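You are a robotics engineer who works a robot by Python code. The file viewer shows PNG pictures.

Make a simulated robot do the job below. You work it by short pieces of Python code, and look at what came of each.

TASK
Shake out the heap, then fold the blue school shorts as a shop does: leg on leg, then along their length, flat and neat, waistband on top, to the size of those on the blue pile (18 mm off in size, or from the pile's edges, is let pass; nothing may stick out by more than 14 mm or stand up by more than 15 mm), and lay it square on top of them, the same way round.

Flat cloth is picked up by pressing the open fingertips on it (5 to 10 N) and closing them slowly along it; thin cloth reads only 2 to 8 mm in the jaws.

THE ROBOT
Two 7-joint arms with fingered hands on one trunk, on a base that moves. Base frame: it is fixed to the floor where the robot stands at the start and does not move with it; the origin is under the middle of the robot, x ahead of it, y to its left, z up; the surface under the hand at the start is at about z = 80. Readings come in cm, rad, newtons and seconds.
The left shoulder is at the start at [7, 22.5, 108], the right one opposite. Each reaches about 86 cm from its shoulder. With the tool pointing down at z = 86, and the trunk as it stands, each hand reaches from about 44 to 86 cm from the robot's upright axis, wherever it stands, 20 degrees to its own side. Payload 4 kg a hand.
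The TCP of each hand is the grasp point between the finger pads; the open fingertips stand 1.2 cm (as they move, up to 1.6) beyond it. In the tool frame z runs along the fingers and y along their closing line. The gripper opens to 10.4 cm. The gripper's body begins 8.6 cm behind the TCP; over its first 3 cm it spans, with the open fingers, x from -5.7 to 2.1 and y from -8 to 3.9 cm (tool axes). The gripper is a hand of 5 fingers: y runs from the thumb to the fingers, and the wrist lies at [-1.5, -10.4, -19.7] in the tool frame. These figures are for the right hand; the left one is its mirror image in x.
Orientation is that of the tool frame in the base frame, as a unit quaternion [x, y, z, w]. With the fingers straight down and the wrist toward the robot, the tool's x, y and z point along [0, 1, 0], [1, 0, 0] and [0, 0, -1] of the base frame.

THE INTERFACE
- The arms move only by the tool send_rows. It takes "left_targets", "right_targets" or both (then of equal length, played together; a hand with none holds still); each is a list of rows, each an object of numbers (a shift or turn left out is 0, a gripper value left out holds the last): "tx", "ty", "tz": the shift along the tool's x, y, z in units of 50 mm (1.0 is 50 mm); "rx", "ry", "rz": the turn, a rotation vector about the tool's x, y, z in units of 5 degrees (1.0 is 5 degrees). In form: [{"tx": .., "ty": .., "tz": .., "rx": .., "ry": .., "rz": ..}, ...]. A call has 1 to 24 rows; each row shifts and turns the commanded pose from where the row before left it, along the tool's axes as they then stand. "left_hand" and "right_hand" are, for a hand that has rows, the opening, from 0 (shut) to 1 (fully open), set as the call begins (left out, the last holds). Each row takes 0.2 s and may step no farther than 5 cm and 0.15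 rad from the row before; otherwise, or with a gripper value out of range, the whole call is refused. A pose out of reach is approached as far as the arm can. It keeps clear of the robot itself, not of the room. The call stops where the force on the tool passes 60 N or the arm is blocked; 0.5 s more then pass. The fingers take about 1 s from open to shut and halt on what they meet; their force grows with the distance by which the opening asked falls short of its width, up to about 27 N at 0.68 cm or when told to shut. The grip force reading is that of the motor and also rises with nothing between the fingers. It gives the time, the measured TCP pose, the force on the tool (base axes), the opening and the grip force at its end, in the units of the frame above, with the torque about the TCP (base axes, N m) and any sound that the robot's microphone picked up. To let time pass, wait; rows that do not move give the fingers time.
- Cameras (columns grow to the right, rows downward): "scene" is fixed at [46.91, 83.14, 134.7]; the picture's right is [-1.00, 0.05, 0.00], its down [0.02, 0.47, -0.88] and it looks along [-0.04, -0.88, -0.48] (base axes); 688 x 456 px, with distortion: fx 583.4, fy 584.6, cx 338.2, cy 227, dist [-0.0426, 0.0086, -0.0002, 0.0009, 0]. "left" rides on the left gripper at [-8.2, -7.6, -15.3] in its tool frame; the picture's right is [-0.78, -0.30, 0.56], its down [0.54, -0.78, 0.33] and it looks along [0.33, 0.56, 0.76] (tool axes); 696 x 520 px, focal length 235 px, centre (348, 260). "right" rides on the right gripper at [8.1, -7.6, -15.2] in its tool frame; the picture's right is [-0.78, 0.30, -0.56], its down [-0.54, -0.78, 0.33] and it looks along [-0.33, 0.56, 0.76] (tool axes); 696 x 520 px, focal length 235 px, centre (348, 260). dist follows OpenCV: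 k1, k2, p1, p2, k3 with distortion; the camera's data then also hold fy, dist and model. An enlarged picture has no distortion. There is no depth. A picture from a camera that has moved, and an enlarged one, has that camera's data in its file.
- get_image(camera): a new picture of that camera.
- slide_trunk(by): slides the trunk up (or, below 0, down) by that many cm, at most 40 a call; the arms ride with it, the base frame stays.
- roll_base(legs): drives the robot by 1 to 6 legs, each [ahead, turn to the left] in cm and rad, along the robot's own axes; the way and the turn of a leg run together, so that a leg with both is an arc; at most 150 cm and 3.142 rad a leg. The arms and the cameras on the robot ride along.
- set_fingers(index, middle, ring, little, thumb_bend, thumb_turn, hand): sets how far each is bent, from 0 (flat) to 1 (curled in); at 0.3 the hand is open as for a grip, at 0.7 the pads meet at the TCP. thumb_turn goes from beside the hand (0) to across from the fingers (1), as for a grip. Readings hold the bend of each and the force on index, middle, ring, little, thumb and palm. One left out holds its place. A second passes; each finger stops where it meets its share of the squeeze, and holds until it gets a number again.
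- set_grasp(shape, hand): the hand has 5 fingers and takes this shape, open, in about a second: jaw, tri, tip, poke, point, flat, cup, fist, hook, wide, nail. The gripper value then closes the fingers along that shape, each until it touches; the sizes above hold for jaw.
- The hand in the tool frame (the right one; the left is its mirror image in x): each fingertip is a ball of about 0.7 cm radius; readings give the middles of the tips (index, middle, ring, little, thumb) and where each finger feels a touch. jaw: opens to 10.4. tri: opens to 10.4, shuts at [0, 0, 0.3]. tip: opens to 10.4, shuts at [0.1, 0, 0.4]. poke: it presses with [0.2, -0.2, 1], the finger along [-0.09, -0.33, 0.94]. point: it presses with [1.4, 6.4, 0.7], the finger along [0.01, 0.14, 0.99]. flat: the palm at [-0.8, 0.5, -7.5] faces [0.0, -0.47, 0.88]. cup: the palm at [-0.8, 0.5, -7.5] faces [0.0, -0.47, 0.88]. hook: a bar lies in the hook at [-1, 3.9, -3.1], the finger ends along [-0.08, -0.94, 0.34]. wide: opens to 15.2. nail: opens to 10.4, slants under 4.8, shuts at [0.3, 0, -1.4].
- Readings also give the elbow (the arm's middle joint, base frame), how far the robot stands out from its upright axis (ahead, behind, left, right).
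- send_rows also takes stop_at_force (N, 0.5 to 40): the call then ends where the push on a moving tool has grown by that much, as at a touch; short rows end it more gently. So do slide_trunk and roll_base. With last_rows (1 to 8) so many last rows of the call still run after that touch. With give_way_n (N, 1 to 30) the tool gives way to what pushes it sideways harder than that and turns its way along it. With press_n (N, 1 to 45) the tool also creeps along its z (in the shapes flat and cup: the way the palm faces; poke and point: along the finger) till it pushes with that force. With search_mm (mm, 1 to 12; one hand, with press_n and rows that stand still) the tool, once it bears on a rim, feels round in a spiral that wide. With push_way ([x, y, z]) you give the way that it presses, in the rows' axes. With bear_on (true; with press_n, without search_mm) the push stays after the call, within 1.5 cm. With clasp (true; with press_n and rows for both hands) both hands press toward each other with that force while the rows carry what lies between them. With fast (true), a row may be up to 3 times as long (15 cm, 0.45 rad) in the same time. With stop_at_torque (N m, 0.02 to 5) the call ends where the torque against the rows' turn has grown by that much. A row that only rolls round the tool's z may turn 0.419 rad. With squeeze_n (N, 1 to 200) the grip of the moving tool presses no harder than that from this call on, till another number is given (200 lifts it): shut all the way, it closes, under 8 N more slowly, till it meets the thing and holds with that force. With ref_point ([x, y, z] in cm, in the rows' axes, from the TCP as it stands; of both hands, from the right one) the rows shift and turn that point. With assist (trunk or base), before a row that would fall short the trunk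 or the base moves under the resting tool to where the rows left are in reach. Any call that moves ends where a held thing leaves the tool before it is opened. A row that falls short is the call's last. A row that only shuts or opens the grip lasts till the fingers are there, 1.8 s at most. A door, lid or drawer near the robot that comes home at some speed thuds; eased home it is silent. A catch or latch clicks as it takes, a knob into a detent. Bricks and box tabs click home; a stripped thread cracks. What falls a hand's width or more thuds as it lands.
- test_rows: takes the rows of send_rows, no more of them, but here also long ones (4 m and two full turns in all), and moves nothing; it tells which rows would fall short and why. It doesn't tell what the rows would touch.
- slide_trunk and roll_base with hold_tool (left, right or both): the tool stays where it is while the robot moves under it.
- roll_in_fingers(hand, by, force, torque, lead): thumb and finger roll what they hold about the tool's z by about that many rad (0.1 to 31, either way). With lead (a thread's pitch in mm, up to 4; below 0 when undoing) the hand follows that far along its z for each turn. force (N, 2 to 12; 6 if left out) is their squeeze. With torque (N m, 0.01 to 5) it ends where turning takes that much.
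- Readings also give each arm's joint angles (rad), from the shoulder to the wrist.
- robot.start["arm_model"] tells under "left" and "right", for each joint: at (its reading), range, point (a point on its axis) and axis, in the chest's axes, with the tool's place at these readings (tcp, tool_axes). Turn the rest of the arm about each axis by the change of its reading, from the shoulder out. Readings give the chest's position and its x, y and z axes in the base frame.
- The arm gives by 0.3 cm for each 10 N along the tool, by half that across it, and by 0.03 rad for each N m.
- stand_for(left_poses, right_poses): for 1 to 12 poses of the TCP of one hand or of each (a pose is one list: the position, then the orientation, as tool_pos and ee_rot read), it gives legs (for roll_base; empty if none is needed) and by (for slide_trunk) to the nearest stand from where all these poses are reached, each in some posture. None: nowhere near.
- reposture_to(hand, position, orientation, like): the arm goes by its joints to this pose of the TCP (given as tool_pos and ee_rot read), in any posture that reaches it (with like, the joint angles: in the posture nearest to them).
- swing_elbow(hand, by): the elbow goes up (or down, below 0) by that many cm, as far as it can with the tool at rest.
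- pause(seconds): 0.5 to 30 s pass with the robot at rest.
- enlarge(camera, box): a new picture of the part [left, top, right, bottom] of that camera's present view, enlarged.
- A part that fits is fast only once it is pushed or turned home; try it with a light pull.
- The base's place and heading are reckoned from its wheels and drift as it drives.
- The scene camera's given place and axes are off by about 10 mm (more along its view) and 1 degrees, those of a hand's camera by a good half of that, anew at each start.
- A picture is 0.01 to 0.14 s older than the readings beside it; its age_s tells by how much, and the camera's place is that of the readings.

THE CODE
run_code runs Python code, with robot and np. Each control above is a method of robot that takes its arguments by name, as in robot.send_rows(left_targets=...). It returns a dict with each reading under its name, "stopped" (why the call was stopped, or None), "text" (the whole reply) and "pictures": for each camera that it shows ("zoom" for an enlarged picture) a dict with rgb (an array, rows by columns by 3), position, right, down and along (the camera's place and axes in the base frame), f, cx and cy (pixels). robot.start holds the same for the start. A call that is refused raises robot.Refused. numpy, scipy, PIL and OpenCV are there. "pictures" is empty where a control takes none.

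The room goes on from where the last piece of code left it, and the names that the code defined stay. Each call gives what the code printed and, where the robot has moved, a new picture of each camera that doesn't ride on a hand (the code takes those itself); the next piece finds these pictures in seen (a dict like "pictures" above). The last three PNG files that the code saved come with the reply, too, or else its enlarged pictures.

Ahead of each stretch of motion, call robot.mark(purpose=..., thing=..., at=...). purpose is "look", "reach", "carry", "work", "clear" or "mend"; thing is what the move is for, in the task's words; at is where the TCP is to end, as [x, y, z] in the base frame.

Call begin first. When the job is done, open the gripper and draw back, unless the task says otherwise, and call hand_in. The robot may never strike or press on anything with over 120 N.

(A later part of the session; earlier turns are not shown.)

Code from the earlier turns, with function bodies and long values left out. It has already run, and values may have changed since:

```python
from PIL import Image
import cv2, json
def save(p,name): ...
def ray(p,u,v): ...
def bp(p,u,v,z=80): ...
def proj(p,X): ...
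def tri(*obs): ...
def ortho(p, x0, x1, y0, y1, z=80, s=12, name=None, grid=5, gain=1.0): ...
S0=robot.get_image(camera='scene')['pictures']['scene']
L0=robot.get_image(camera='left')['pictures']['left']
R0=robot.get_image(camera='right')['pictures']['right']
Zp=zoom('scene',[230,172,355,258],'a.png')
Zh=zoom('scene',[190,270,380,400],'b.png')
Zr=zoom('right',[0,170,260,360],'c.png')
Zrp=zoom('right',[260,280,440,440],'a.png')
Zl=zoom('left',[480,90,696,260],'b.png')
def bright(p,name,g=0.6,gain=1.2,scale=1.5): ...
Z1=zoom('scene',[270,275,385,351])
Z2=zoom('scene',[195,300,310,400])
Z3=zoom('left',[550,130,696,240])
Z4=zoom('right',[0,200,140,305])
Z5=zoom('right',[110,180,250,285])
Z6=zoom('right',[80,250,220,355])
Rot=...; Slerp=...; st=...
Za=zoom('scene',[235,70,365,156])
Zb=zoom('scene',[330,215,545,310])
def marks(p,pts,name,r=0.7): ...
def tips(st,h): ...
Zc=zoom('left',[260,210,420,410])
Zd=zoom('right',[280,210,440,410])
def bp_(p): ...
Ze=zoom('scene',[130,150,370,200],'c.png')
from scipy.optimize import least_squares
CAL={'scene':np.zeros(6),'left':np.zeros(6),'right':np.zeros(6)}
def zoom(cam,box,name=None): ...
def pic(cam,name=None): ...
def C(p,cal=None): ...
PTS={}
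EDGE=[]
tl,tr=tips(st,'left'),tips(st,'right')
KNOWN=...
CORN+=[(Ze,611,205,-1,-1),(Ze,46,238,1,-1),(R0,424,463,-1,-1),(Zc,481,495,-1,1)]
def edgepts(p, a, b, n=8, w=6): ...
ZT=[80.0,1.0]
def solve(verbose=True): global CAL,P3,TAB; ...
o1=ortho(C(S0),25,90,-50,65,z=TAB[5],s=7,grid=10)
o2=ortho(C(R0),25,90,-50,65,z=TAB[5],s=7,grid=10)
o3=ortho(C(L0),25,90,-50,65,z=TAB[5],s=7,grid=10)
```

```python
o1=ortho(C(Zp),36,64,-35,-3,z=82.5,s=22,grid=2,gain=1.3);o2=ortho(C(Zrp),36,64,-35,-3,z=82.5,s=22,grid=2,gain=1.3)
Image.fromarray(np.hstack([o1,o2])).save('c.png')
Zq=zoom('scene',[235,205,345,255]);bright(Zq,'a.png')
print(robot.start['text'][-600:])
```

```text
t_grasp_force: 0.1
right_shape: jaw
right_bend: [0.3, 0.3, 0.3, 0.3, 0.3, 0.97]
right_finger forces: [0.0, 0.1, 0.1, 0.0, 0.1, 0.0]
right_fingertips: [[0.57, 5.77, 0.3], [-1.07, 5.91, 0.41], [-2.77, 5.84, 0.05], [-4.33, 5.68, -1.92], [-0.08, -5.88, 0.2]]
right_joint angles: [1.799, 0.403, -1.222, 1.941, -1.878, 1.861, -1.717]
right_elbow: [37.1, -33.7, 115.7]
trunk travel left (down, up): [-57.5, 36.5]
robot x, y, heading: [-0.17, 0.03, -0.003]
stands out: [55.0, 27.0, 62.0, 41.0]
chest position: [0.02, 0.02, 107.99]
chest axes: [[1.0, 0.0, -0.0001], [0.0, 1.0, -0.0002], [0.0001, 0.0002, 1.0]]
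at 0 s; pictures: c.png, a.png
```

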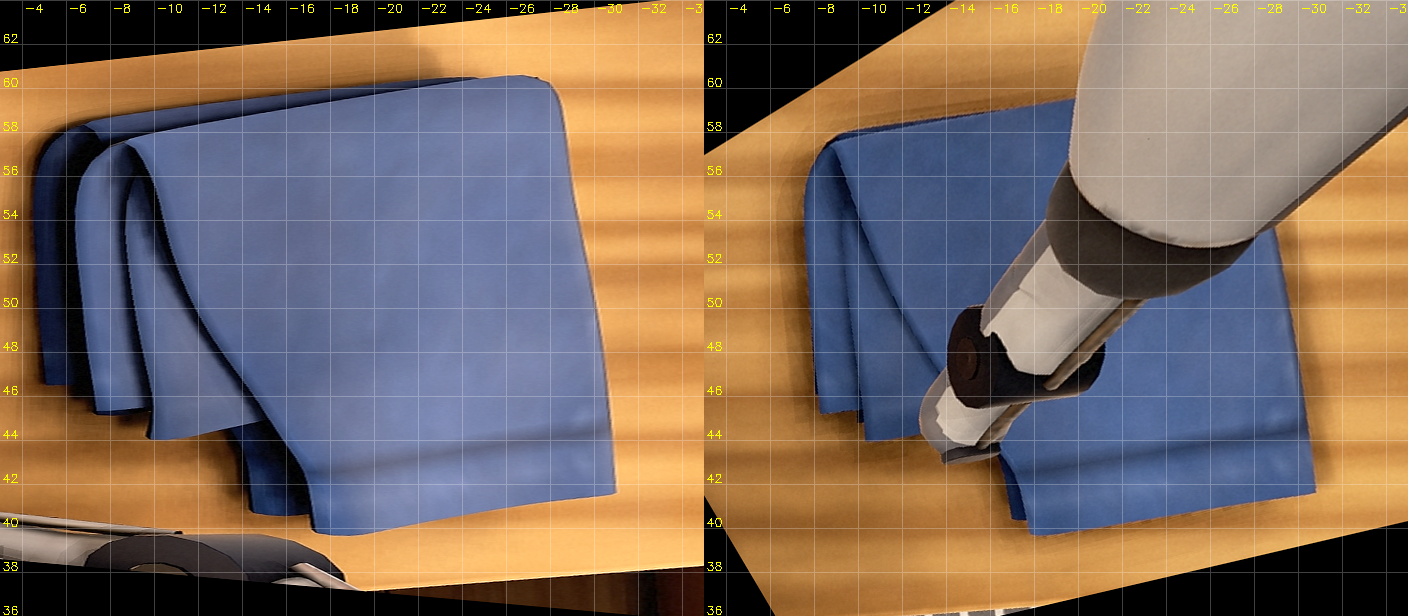

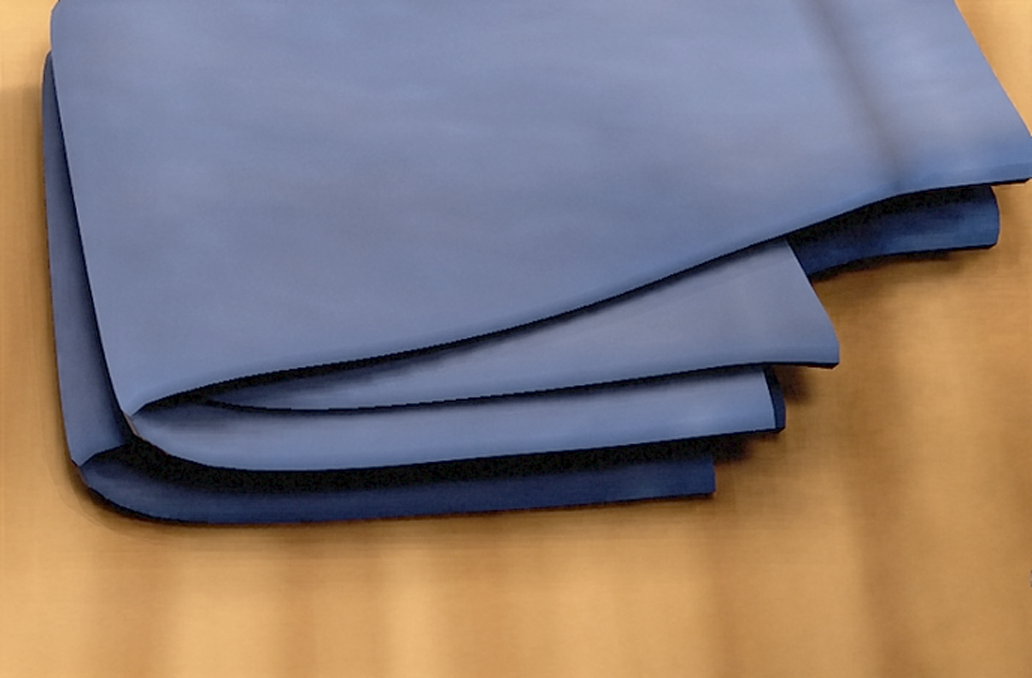

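```python
st=dict(robot.start)
def upd(r,show=True):
    global st
    for k,v in r.items():
        if k not in('pictures',): st[k]=v
    if show:
        print('t',r.get('t'),'stopped',r.get('stopped'))
        for h in('left','right'):
            if h+'_tool_pos' in r: print(' ',h,r[h+'_tool_pos'],'F',r.get(h+'_contact_force'),'open',r.get(h+'_opening'),'grip',r.get(h+'_grasp_force'),'ff',r.get(h+'_finger forces'))
    return r
def pose(h): return np.array(st[h+'_tool_pos'],float),Rot.from_quat(st[h+'_ee_rot'])
DOWN=Rot.from_matrix(np.array([[0,1,0],[1,0,0],[0,0,-1.]]).T)
def ori(yaw=0,pitch=0,roll=0):
    # pitch>0: fingers lean away from the wrist (ahead); roll>0: fingers lean to the left; then yaw about the vertical
    return Rot.from_euler('z',yaw,degrees=True)*Rot.from_euler('x',roll,degrees=True)*Rot.from_euler('y',-pitch,degrees=True)*DOWN
def torows(p0,R0,ps,Rs):
    rows=[]
    for p,R in zip(ps,Rs):
        t=R0.inv().apply(p-p0)/5; r=np.degrees((R0.inv()*R).as_rotvec())/5
        rows.append(dict(tx=float(t[0]),ty=float(t[1]),tz=float(t[2]),rx=float(r[0]),ry=float(r[1]),rz=float(r[2]))); p0,R0=p,R
    return rows
from scipy.interpolate import PchipInterpolator, CubicSpline
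def plan(way,step=4.0,rstep=0.13,n=None,start=None,ease=True):
    # way: {hand:[(pos,rot),...]}, equal counts; smooth path through them
    W={}
    for h,l in way.items():
        p,R=(start or {}).get(h) or pose(h); P=[p];RR=[R]
        for a,b in l:
            P.append(np.array(a,float) if a is not None else P[-1]); RR.append(b if b is not None else RR[-1])
        W[h]=(np.array(P),Rot.concatenate(RR))
    seg=np.max([np.maximum(np.linalg.norm(np.diff(P,axis=0),axis=1)/step,(R[:-1].inv()*R[1:]).magnitude()/rstep) for P,R in W.values()],0)+1e-3
    s=np.r_[0,np.cumsum(seg)]
    N=n or max(2,int(np.ceil(s[-1]))+(2 if ease else 0))
    while True:
        v=np.ones(N)
        if ease and N>=5: v[0]=0.45;v[1]=0.85;v[-1]=0.35;v[-2]=0.75
        u=np.minimum(np.cumsum(v)/v.sum()*s[-1],s[-1]); out={};ok=True
        for h,(P,R) in W.items():
            ps=PchipInterpolator(s,P)(u); Rs=Slerp(s,R)(u)
            out[h]=torows(P[0],R[0],ps,Rs)
            for r in out[h]:
                if np.linalg.norm([r['tx'],r['ty'],r['tz']])>0.99 or np.radians(5*np.linalg.norm([r['rx'],r['ry'],r['rz']]))>0.148: ok=False
        if ok: return out
        N+=1
def test(way,**k):
    rows=plan(way,**k); n=len(next(iter(rows.values())))
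    if n>24: print('rows',n,'(tested in the first 24 only)')
    r=robot.test_rows(**{h+'_targets':v[:24] for h,v in rows.items()}); print(n,r['text'][:900]); return r
def send(rows,grip=None,show=True,**kw):
    n=len(next(iter(rows.values()))); k=int(np.ceil(n/24)); m=int(np.ceil(n/k))
    for i in range(0,n,m):
        a={h+'_targets':v[i:i+m] for h,v in rows.items()}
        if grip and i==0: a.update({h+'_hand':g for h,g in grip.items()})
        r=upd(robot.send_rows(**a,**kw),show and i+m>=n)
        if r['stopped']:
            print('STOPPED',r['stopped']); break
    return r
def go(way,grip=None,step=4.0,rstep=0.13,n=None,ease=True,**kw):
    return send(plan(way,step,rstep,n,ease=ease),grip,**kw)
Z0=dict(tx=0,ty=0,tz=0,rx=0,ry=0,rz=0)
w={'left':[((42,28,95),ori(0)),((44,25,86.5),ori(0))]}
test({'left':w['left']+[((44,25,81),ori(0))]})
test({'left':w['left']+[((44,25,81),ori(0)),((50,25,125),ori(0))]})
test({'left':w['left']+[((44,25,81),ori(0)),((55,25,125),ori(0,35))]})
```

```text
12 every row is in reach
left fingertips at the last pose, as now bent (base frame): [[49.8, 24.4, 80.7], [49.9, 26.1, 80.6], [50.0, 27.8, 81.0], [49.7, 29.3, 82.9], [38.1, 25.0, 80.8]]
rows 43 (tested in the first 24 only)
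43 every row is in reach
left fingertips at the last pose, as now bent (base frame): [[50.0, 24.4, 81.2], [50.1, 26.1, 81.1], [50.2, 27.8, 81.5], [49.9, 29.3, 83.4], [38.3, 25.0, 81.3]]
rows 43 (tested in the first 24 only)
43 every row is in reach
left fingertips at the last pose, as now bent (base frame): [[50.2, 24.4, 81.9], [50.3, 26.1, 81.9], [50.4, 27.8, 82.3], [49.9, 29.3, 84.1], [38.6, 25.0, 80.7]]
at 0 s; pictures: scene
```

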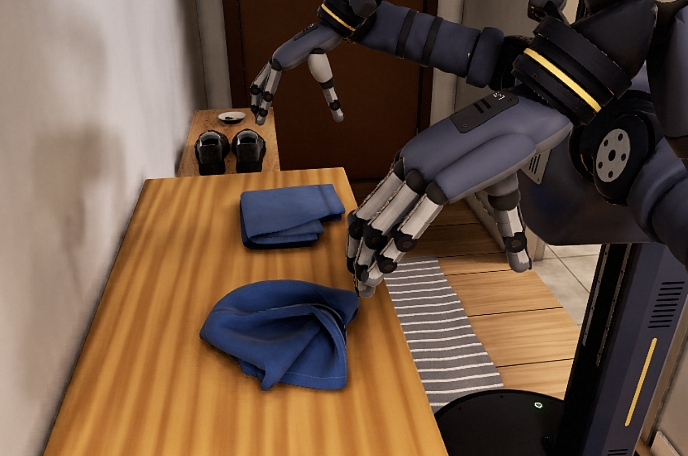

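```python
def plan(way,step=4.0,rstep=0.13,n=None,start=None,ease=True):
    W={}
    for h,l in way.items():
        p,R=(start or {}).get(h) or pose(h); P=[p];RR=[R]
        for a,b in l:
            P.append(np.array(a,float) if a is not None else P[-1]); RR.append(b if b is not None else RR[-1])
        W[h]=(np.array(P),Rot.concatenate(RR))
    def cost(L): return np.max([np.maximum(np.linalg.norm(np.diff(P,axis=0),axis=1)/step,(R[:-1].inv()*R[1:]).magnitude()/rstep) for P,R in L],0)+1e-6
    s=np.r_[0,np.cumsum(cost(W.values())+1e-3)]
    F={h:((PchipInterpolator(s,P) if len(s)>2 else (lambda u,P=P:P[0]+np.outer(u/s[-1],P[1]-P[0]))),Slerp(s,R)) for h,(P,R) in W.items()}
    ud=np.linspace(0,s[-1],400); ud[-1]=s[-1]; sd=np.r_[0,np.cumsum(cost([(f(ud),g(ud)) for f,g in F.values()]))]
    N=n or max(2,int(np.ceil(sd[-1]+(1.2 if ease else 0))))
    while True:
        v=np.ones(N)
        if ease and N>=5: v[0]=0.55;v[-1]=0.4;v[-2]=0.8
        u=np.minimum(np.interp(np.cumsum(v)/v.sum()*sd[-1],sd,ud),s[-1]); out={};ok=True
        for h,(P,R) in W.items():
            out[h]=torows(P[0],R[0],F[h][0](u),F[h][1](u))
            for r in out[h]:
                if np.linalg.norm([r['tx'],r['ty'],r['tz']])>0.99 or np.radians(5*np.linalg.norm([r['rx'],r['ry'],r['rz']]))>0.148: ok=False
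        if ok: return out
        N+=1
robot.mark(purpose='reach',thing='heap of blue school shorts (hem corner)',at=[43.8,24.5,81.4])
go({'left':[((42.5,27.5,95),ori(0)),((43.8,24.5,87.5),ori(0))]},grip={'left':0.6})
L1=pic('left','a.png'); print(st['left_fingertips'])
Zf=zoom('scene',[260,290,430,410],'b.png')
```

```text
t 2.5 stopped None
  left [43.81, 24.44, 87.5] F [1.3, 0.3, -0.1] open 6.44 grip 0.0 ff [0.1, 0.1, 0.1, 0.1, 0.0, 0.0]
  right [47.58, -2.9, 106.33] F [0.2, -0.1, -1.3] open 10.36 grip 0.0 ff [0.0, 0.0, 0.0, 0.1, 0.0, 0.0]
[[-0.58, 3.77, 0.38], [1.11, 3.85, 0.37], [2.74, 3.89, -0.07], [4.22, 4.16, -1.25], [-0.01, -3.97, 0.38]]
at 2 s; pictures: scene, a.png, b.png
```

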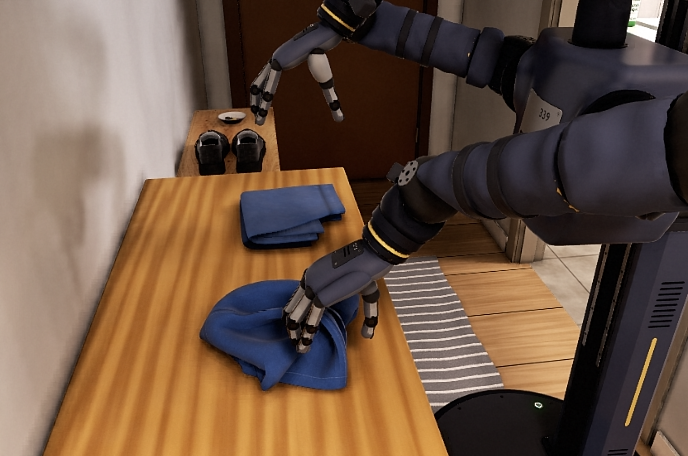

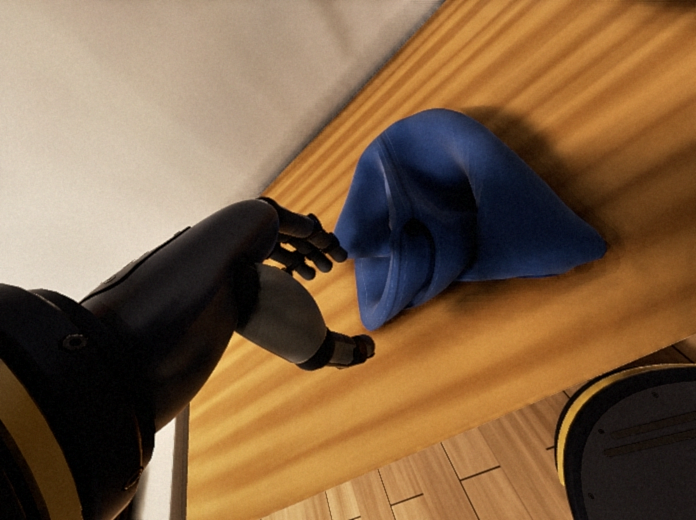

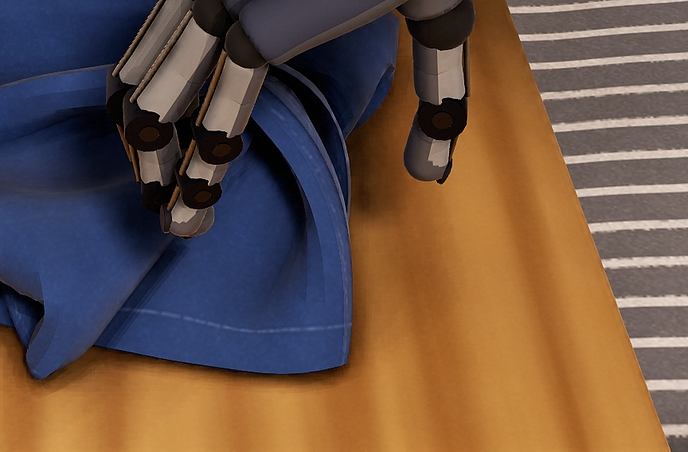

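```python
Zg=zoom('left',[320,100,620,340]);bright(Zg,'a.png')
Zi=zoom('left',[330,210,490,340]);bright(Zi,'b.png')
marks(bp_(C(Zf)),tips(st,'left'),'c.png')
print(proj(C(Zi),P3['hem'])*1.5,proj(C(Zi),P3['crotch'])*1.5)
```

```text
[290.44 719.2 ] [558.44  54.79]
at 2 s; pictures: a.png, b.png, c.png
```

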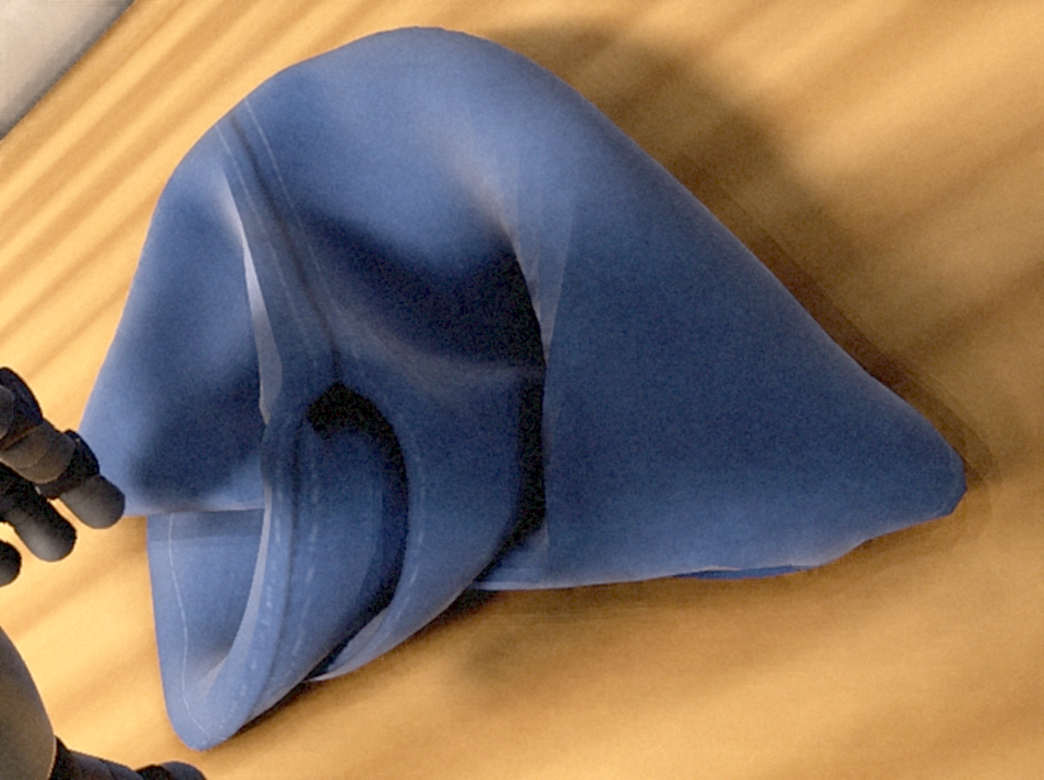

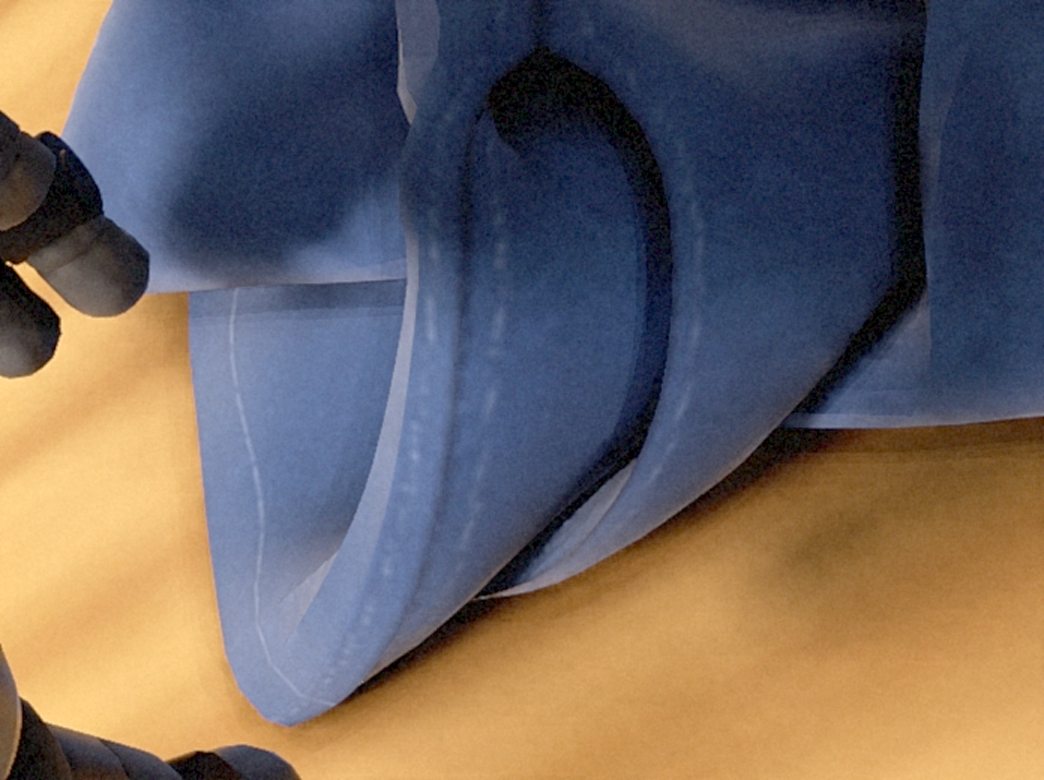

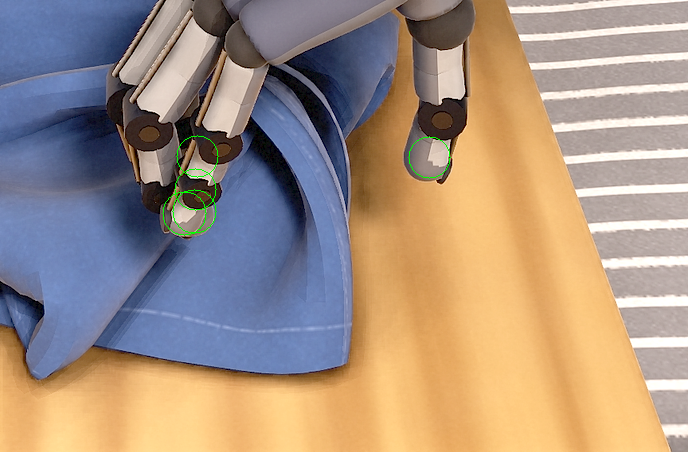

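```python
go({'left':[((43.8,24.5,82.0),ori(0))]},step=2.5)
r=upd(robot.send_rows(left_targets=[Z0]*3,press_n=5))
r=upd(robot.send_rows(left_targets=[Z0]*6,press_n=5,left_hand=0.0))
print(r['text'][:1500])
Zf=zoom('scene',[260,290,430,410],'b.png');L2=pic('left','a.png')
```

```text
t 3.7 stopped None
  left [43.81, 24.55, 81.99] F [2.0, -0.3, 0.5] open 6.44 grip 0.1 ff [0.1, 0.0, 0.1, 0.0, 0.0, 0.0]
  right [47.6, -2.91, 106.32] F [-0.5, 0.7, -0.7] open 10.36 grip 0.1 ff [0.0, 0.1, 0.0, 0.1, 0.0, 0.1]
t 4.7 stopped None
  left [43.82, 24.54, 81.45] F [1.6, 0.2, 1.4] open 6.44 grip 0.0 ff [0.0, 0.1, 0.0, 0.0, 0.0, 0.0]
  right [47.57, -2.92, 106.33] F [-0.3, 0.5, -0.4] open 10.36 grip 0.0 ff [0.1, 0.1, 0.0, 0.0, 0.0, 0.0]
t 7.8 stopped None
  left [43.83, 24.5, 81.45] F [2.3, -0.3, 5.1] open 0.0 grip 27.5 ff [0.0, 0.0, 0.0, 0.0, 0.0, 0.0]
  right [47.53, -2.95, 106.34] F [-0.6, 0.6, 0.3] open 10.36 grip 0.2 ff [0.0, 0.0, 0.0, 0.0, 0.0, 0.0]
t: 7.8
left_tool_pos: [43.83, 24.5, 81.45]
left_ee_rot: [0.707, 0.707, 0.001, 0.001]
left_contact_force: [2.3, -0.3, 5.1]
left_mean force: [3.21, 0.44, 4.67]
left_ft_torque: [-0.09, 0.4, 0.18]
left_opening: 0.0
left_grasp_force: 27.5
left_shape: jaw
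left_bend: [0.69, 0.71, 0.72, 0.46, 0.7, 1.0]
left_finger forces: [0.0, 0.0, 0.0, 0.0, 0.0, 0.0]
left_fingertips: [[-0.63, 0.27, 0.38], [1.05, 0.23, 0.53], [2.65, -0.01, 0.15], [4.3, 3.96, -1.19], [0.01, -1.13, 0.33]]
left_joint angles: [-0.908, 2.138, 0.51, 2.382, 0.675, -0.923, 1.693]
left_elbow: [22.7, 49.8, 118.0]
right_tool_pos: [47.53, -2.95, 106.34]
right_ee_rot: [0.707, 0.707, 0.0, 0.0]
right_contact_force: [-0.6, 0.6, 0.3]
right_mean force: [-0.69, 0.59, 0.08]
right_ft_torque: [0.03, -0.04, -0.08]
right_opening: 10.36
right_grasp_force: 0.2
right_shape: jaw
right_bend: [0.3, 0.3, 0.3, 0.3, 0.3, 0.97]
right_finger forces: [0.0, 0.0, 0.0, 0.0, 0.0, 0.0]
right_fingertips: [[0.57, 5.77, 0.3], [-1.07, 5.91, 0.41], [-2.77, 5.84, 0.05], [-4.33, 5.68, -1.92], [-0.08, -5.88, 0.2]]
right_joint angles: [1.799, 0.403, -1.222, 1.941, -1.878, 1.861, -1.717]
right_elbow: [37.1, -33.7, 115.7]
left joints allow a turn about the tool's z of: [2.967, -1.396]
trunk travel left (down, up): [-57.5, 36.5]
robot x, y, heading: [-0.17, 0.03, -0.003]
stands out: [55.0, 27.0, 58.0, 41.0]
chest position: [-0.03, -0.03, 107.99]
chest axes: [[1.0, 0.0, 0.0003], [0.0, 1.0, 0.0003], [-0.0003, -0.0003, 1.0]]
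at 8 s; pictures: scene, b.png, a.png
```

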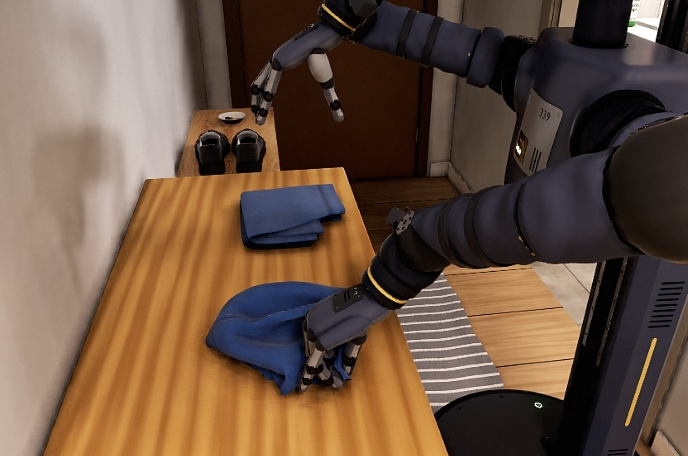

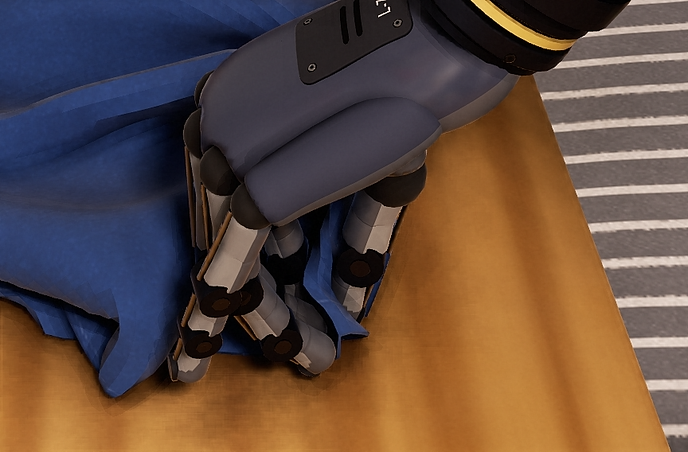

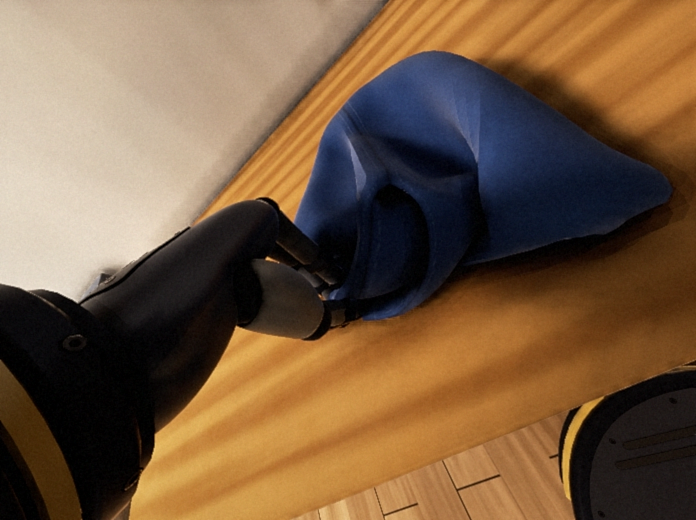

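```python
w={'left':[((45,24,92),ori(0,5)),((52,22,124),ori(0,35))]}
test(w)
robot.mark(purpose='work',thing='lift the heap of blue school shorts to shake it out',at=[52,22,124])
go(w,step=3.5)
robot.pause(seconds=1.0)
L2=pic('left','a.png');R2=pic('right','b.png');Zf=zoom('scene',[170,20,450,400],'c.png')
```

```text
13 every row is in reach
left fingertips at the last pose, as now bent (base frame): [[52.4, 21.4, 123.6], [52.4, 23.1, 123.5], [52.0, 24.7, 123.7], [54.6, 26.3, 127.1], [51.3, 22.0, 122.8]]
t 11.1 stopped None
  left [51.97, 22.08, 123.79] F [0.9, -0.4, -1.9] open 0.0 grip 26.4 ff [0.0, 0.1, 0.0, 0.1, 0.1, 0.0]
  right [47.59, -2.89, 106.32] F [0.5, -1.2, 0.0] open 10.36 grip 0.0 ff [0.1, 0.1, 0.0, 0.0, 0.1, 0.0]
at 13 s; pictures: scene, a.png, b.png, c.png
```

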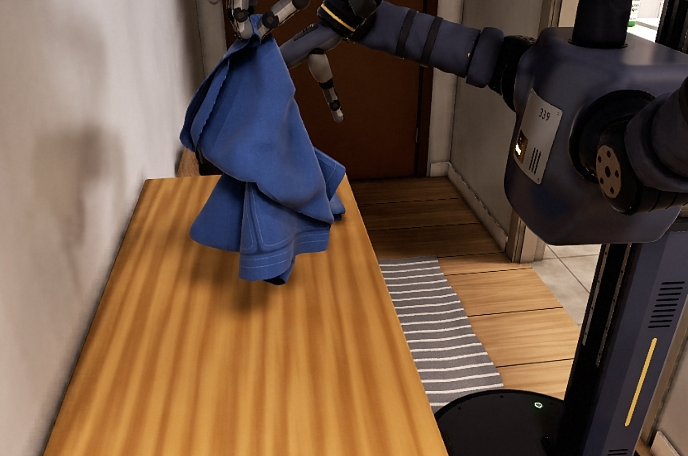

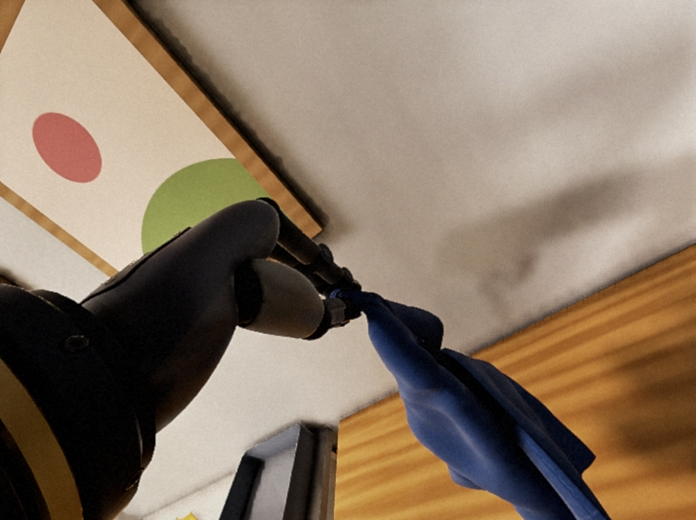

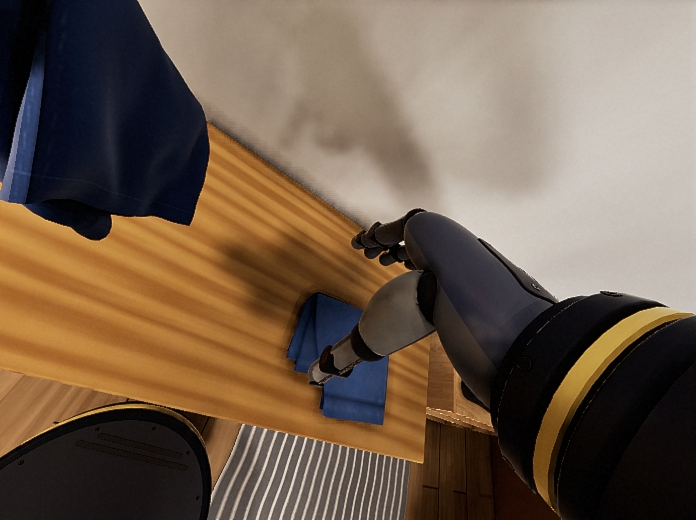

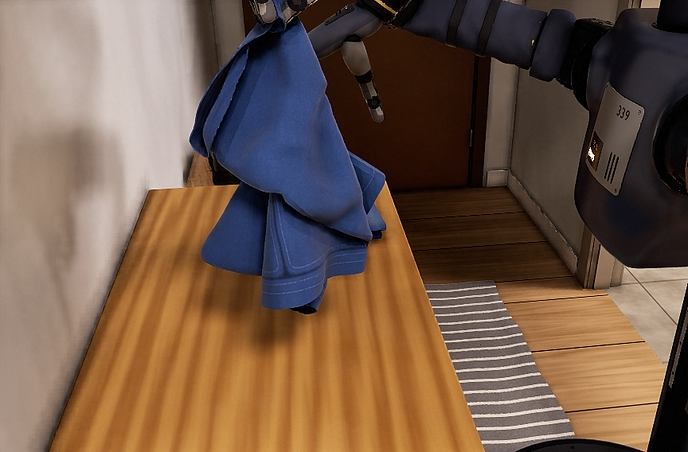

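```python
Y1=zoom('scene',[175,140,355,295]);bright(Y1,'a.png',g=0.7)
Y2=zoom('scene',[170,10,360,200]);bright(Y2,'b.png',g=0.7)
Y3=zoom('right',[0,0,250,250]);bright(Y3,'c.png',g=0.5,gain=1.6)
```

```text
at 16 s; pictures: a.png, b.png, c.png
```

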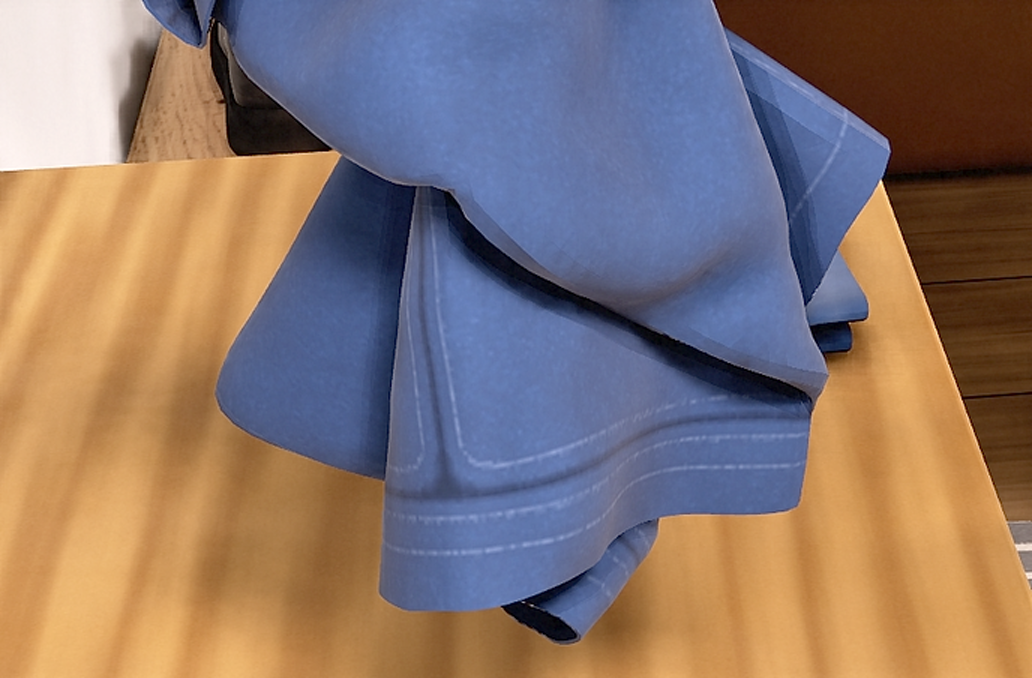

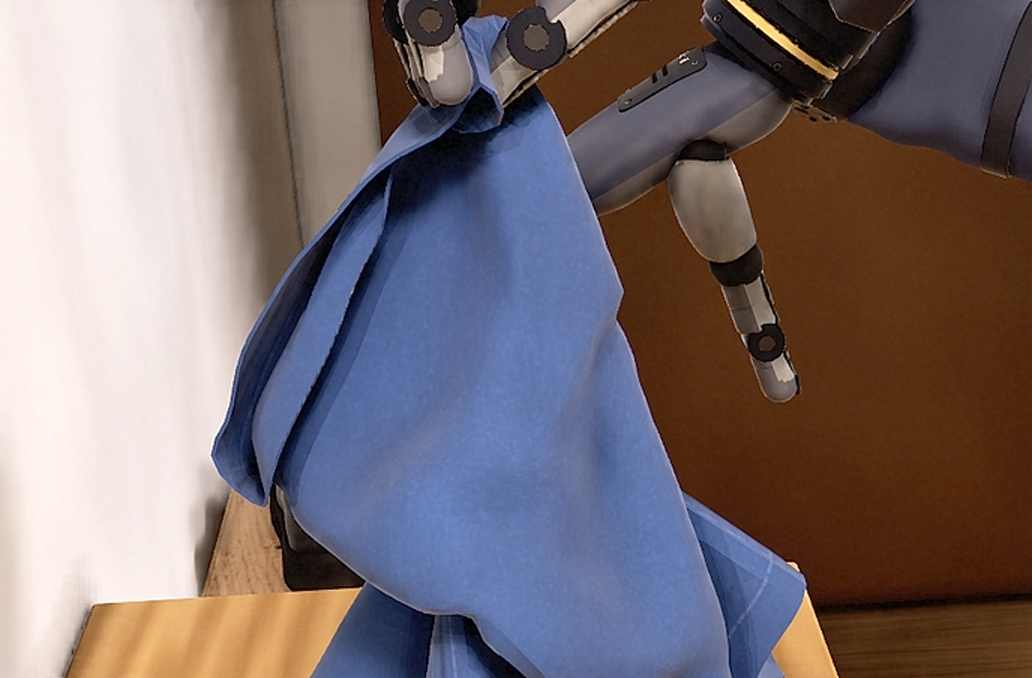

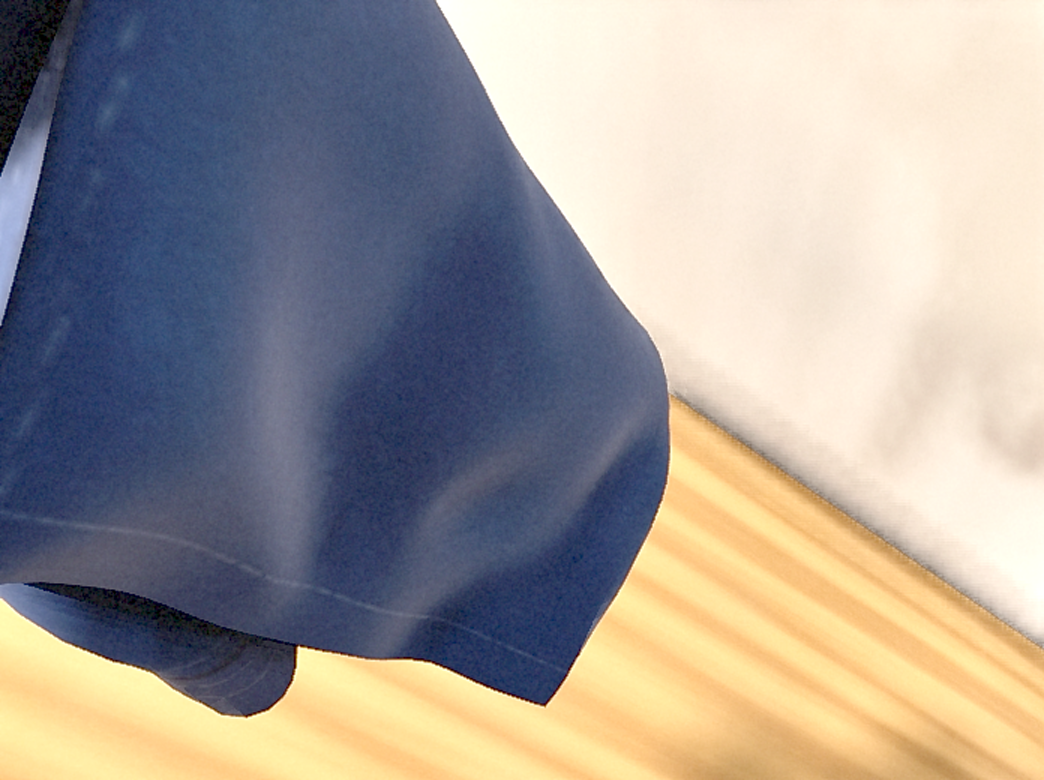

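```python
Y4=zoom('left',[340,270,640,520]);bright(Y4,'c.png',g=0.5,gain=1.6)
print('B',tri((C(Y1),560/1.5,643/1.5),(C(Y3),240/1.5,715/1.5)))
print('bulge',tri((C(Y1),220/1.5,400/1.5),(C(Y3),668/1.5,420/1.5)))
def along(p,u,v,ys,ax=1):
    o,d=ray(C(p),u,v); return np.array([o+d*(y-o[ax])/d[ax] for y in ys])
for nm,(u,v) in dict(A=(800,510),mid=(440,608),inner2=(890,150),bulge=(220,400),outer1=(200,45)).items():
    X=along(Y1,u/1.5,v/1.5,[10,15,20,25,30]); print(nm); print(np.c_[X,np.linalg.norm(X-pose('left')[0],axis=1),proj(C(Y4),X)*1.5,proj(C(Y3),X)*1.5])
X=along(Y3,548/1.5,705/1.5,[85,88,91,94],2); print(np.c_[X,np.linalg.norm(X-pose('left')[0],axis=1),proj(C(Y1),X)*1.5])
```

```text
B (array([49.06, 19.56, 90.52]), [2.4, 2.4])
bulge (array([61.11, 15.63, 97.42]), [0.05, 0.05])
A
[[   43.91    10.      89.52    37.22  1356.62  1006.09   493.76   940.24]
 [   44.1     15.      92.59    32.95  1057.77   968.93   315.05   833.23]
 [   44.3     20.      95.65    29.24   788.08   935.39    57.19   678.83]
 [   44.49    25.      98.72    26.32   543.49   904.97  -347.35   436.61]
 [   44.68    30.     101.79    24.49   320.63   877.25 -1073.42     1.87]]
mid
[[  56.05   10.     86.16   39.73  914.23  506.77  688.57  730.12]
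 [  55.4    15.     89.46   35.22  760.38  520.04  574.74  638.79]
 [  54.75   20.     92.76   31.22  607.69  533.21  420.5   515.01]
 [  54.1    25.     96.06   27.96  456.17  546.28  199.65  337.8 ]
 [  53.45   30.     99.36   25.72  305.79  559.25 -142.8    63.01]]
inner2
[[    40.99     10.      102.39     26.92   1567.51   1100.46    341.37
     943.59]
 [    41.38     15.      104.56     23.06   1080.85   1027.94    -41.01
     733.17]
 [    41.78     20.      106.74     19.97    694.36    970.34   -728.36
     354.94]
 [    42.17     25.      108.91     18.05    380.01    923.49  -2327.51
    -525.05]
 [    42.57     30.      111.09     17.68    119.32    884.64 -10226.49
   -4871.75]]
bulge
[[  62.37   10.     94.38   33.45  726.97  255.93  802.59  548.65]
 [  61.28   15.     97.11   29.13  599.43  284.64  687.01  434.73]
 [  60.19   20.     99.84   25.41  471.07  313.54  528.09  278.1 ]
 [  59.11   25.    102.57   22.58  341.86  342.64  295.83   49.19]
 [  58.02   30.    105.3    21.    211.8   371.92  -75.77 -317.05]]
outer1
[[   61.52    10.     106.39    23.24   629.06    85.06   892.05   328.25]
 [   60.49    15.     108.29    19.06   490.16   131.02   731.31   134.43]
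 [   59.46    20.     110.18    15.67   353.27   176.32   491.29  -155.01]
 [   58.43    25.     112.08    13.69   218.33   220.97    94.11  -633.96]
 [   57.41    30.     113.98    13.73    85.31   264.98  -689.71 -1579.13]]
[[ 54.12  15.2   85.    39.45 490.71 726.36]
 [ 52.93  14.38  88.    36.62 523.43 632.6 ]
 [ 51.73  13.55  91.    33.88 556.68 537.32]
 [ 50.54  12.72  94.    31.26 590.48 440.47]]
at 17 s; pictures: c.png
```

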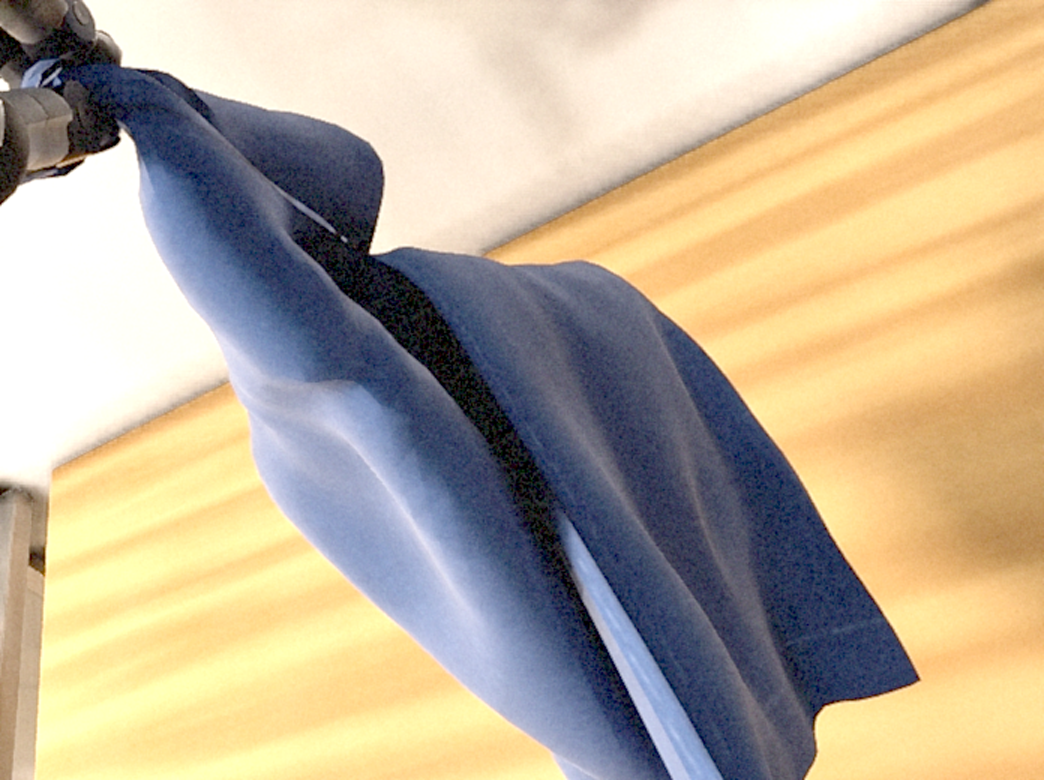

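```python
Y1=zoom('scene',[230,225,345,300]);bright(Y1,'a.png',g=0.6,gain=1.4)
Y3=zoom('right',[0,160,140,265]);bright(Y3,'b.png',g=0.5,gain=2)
Y5=zoom('left',[440,380,640,520]);bright(Y5,'c.png',g=0.5,gain=1.6)
```

```text
at 17 s; pictures: a.png, b.png, c.png
```

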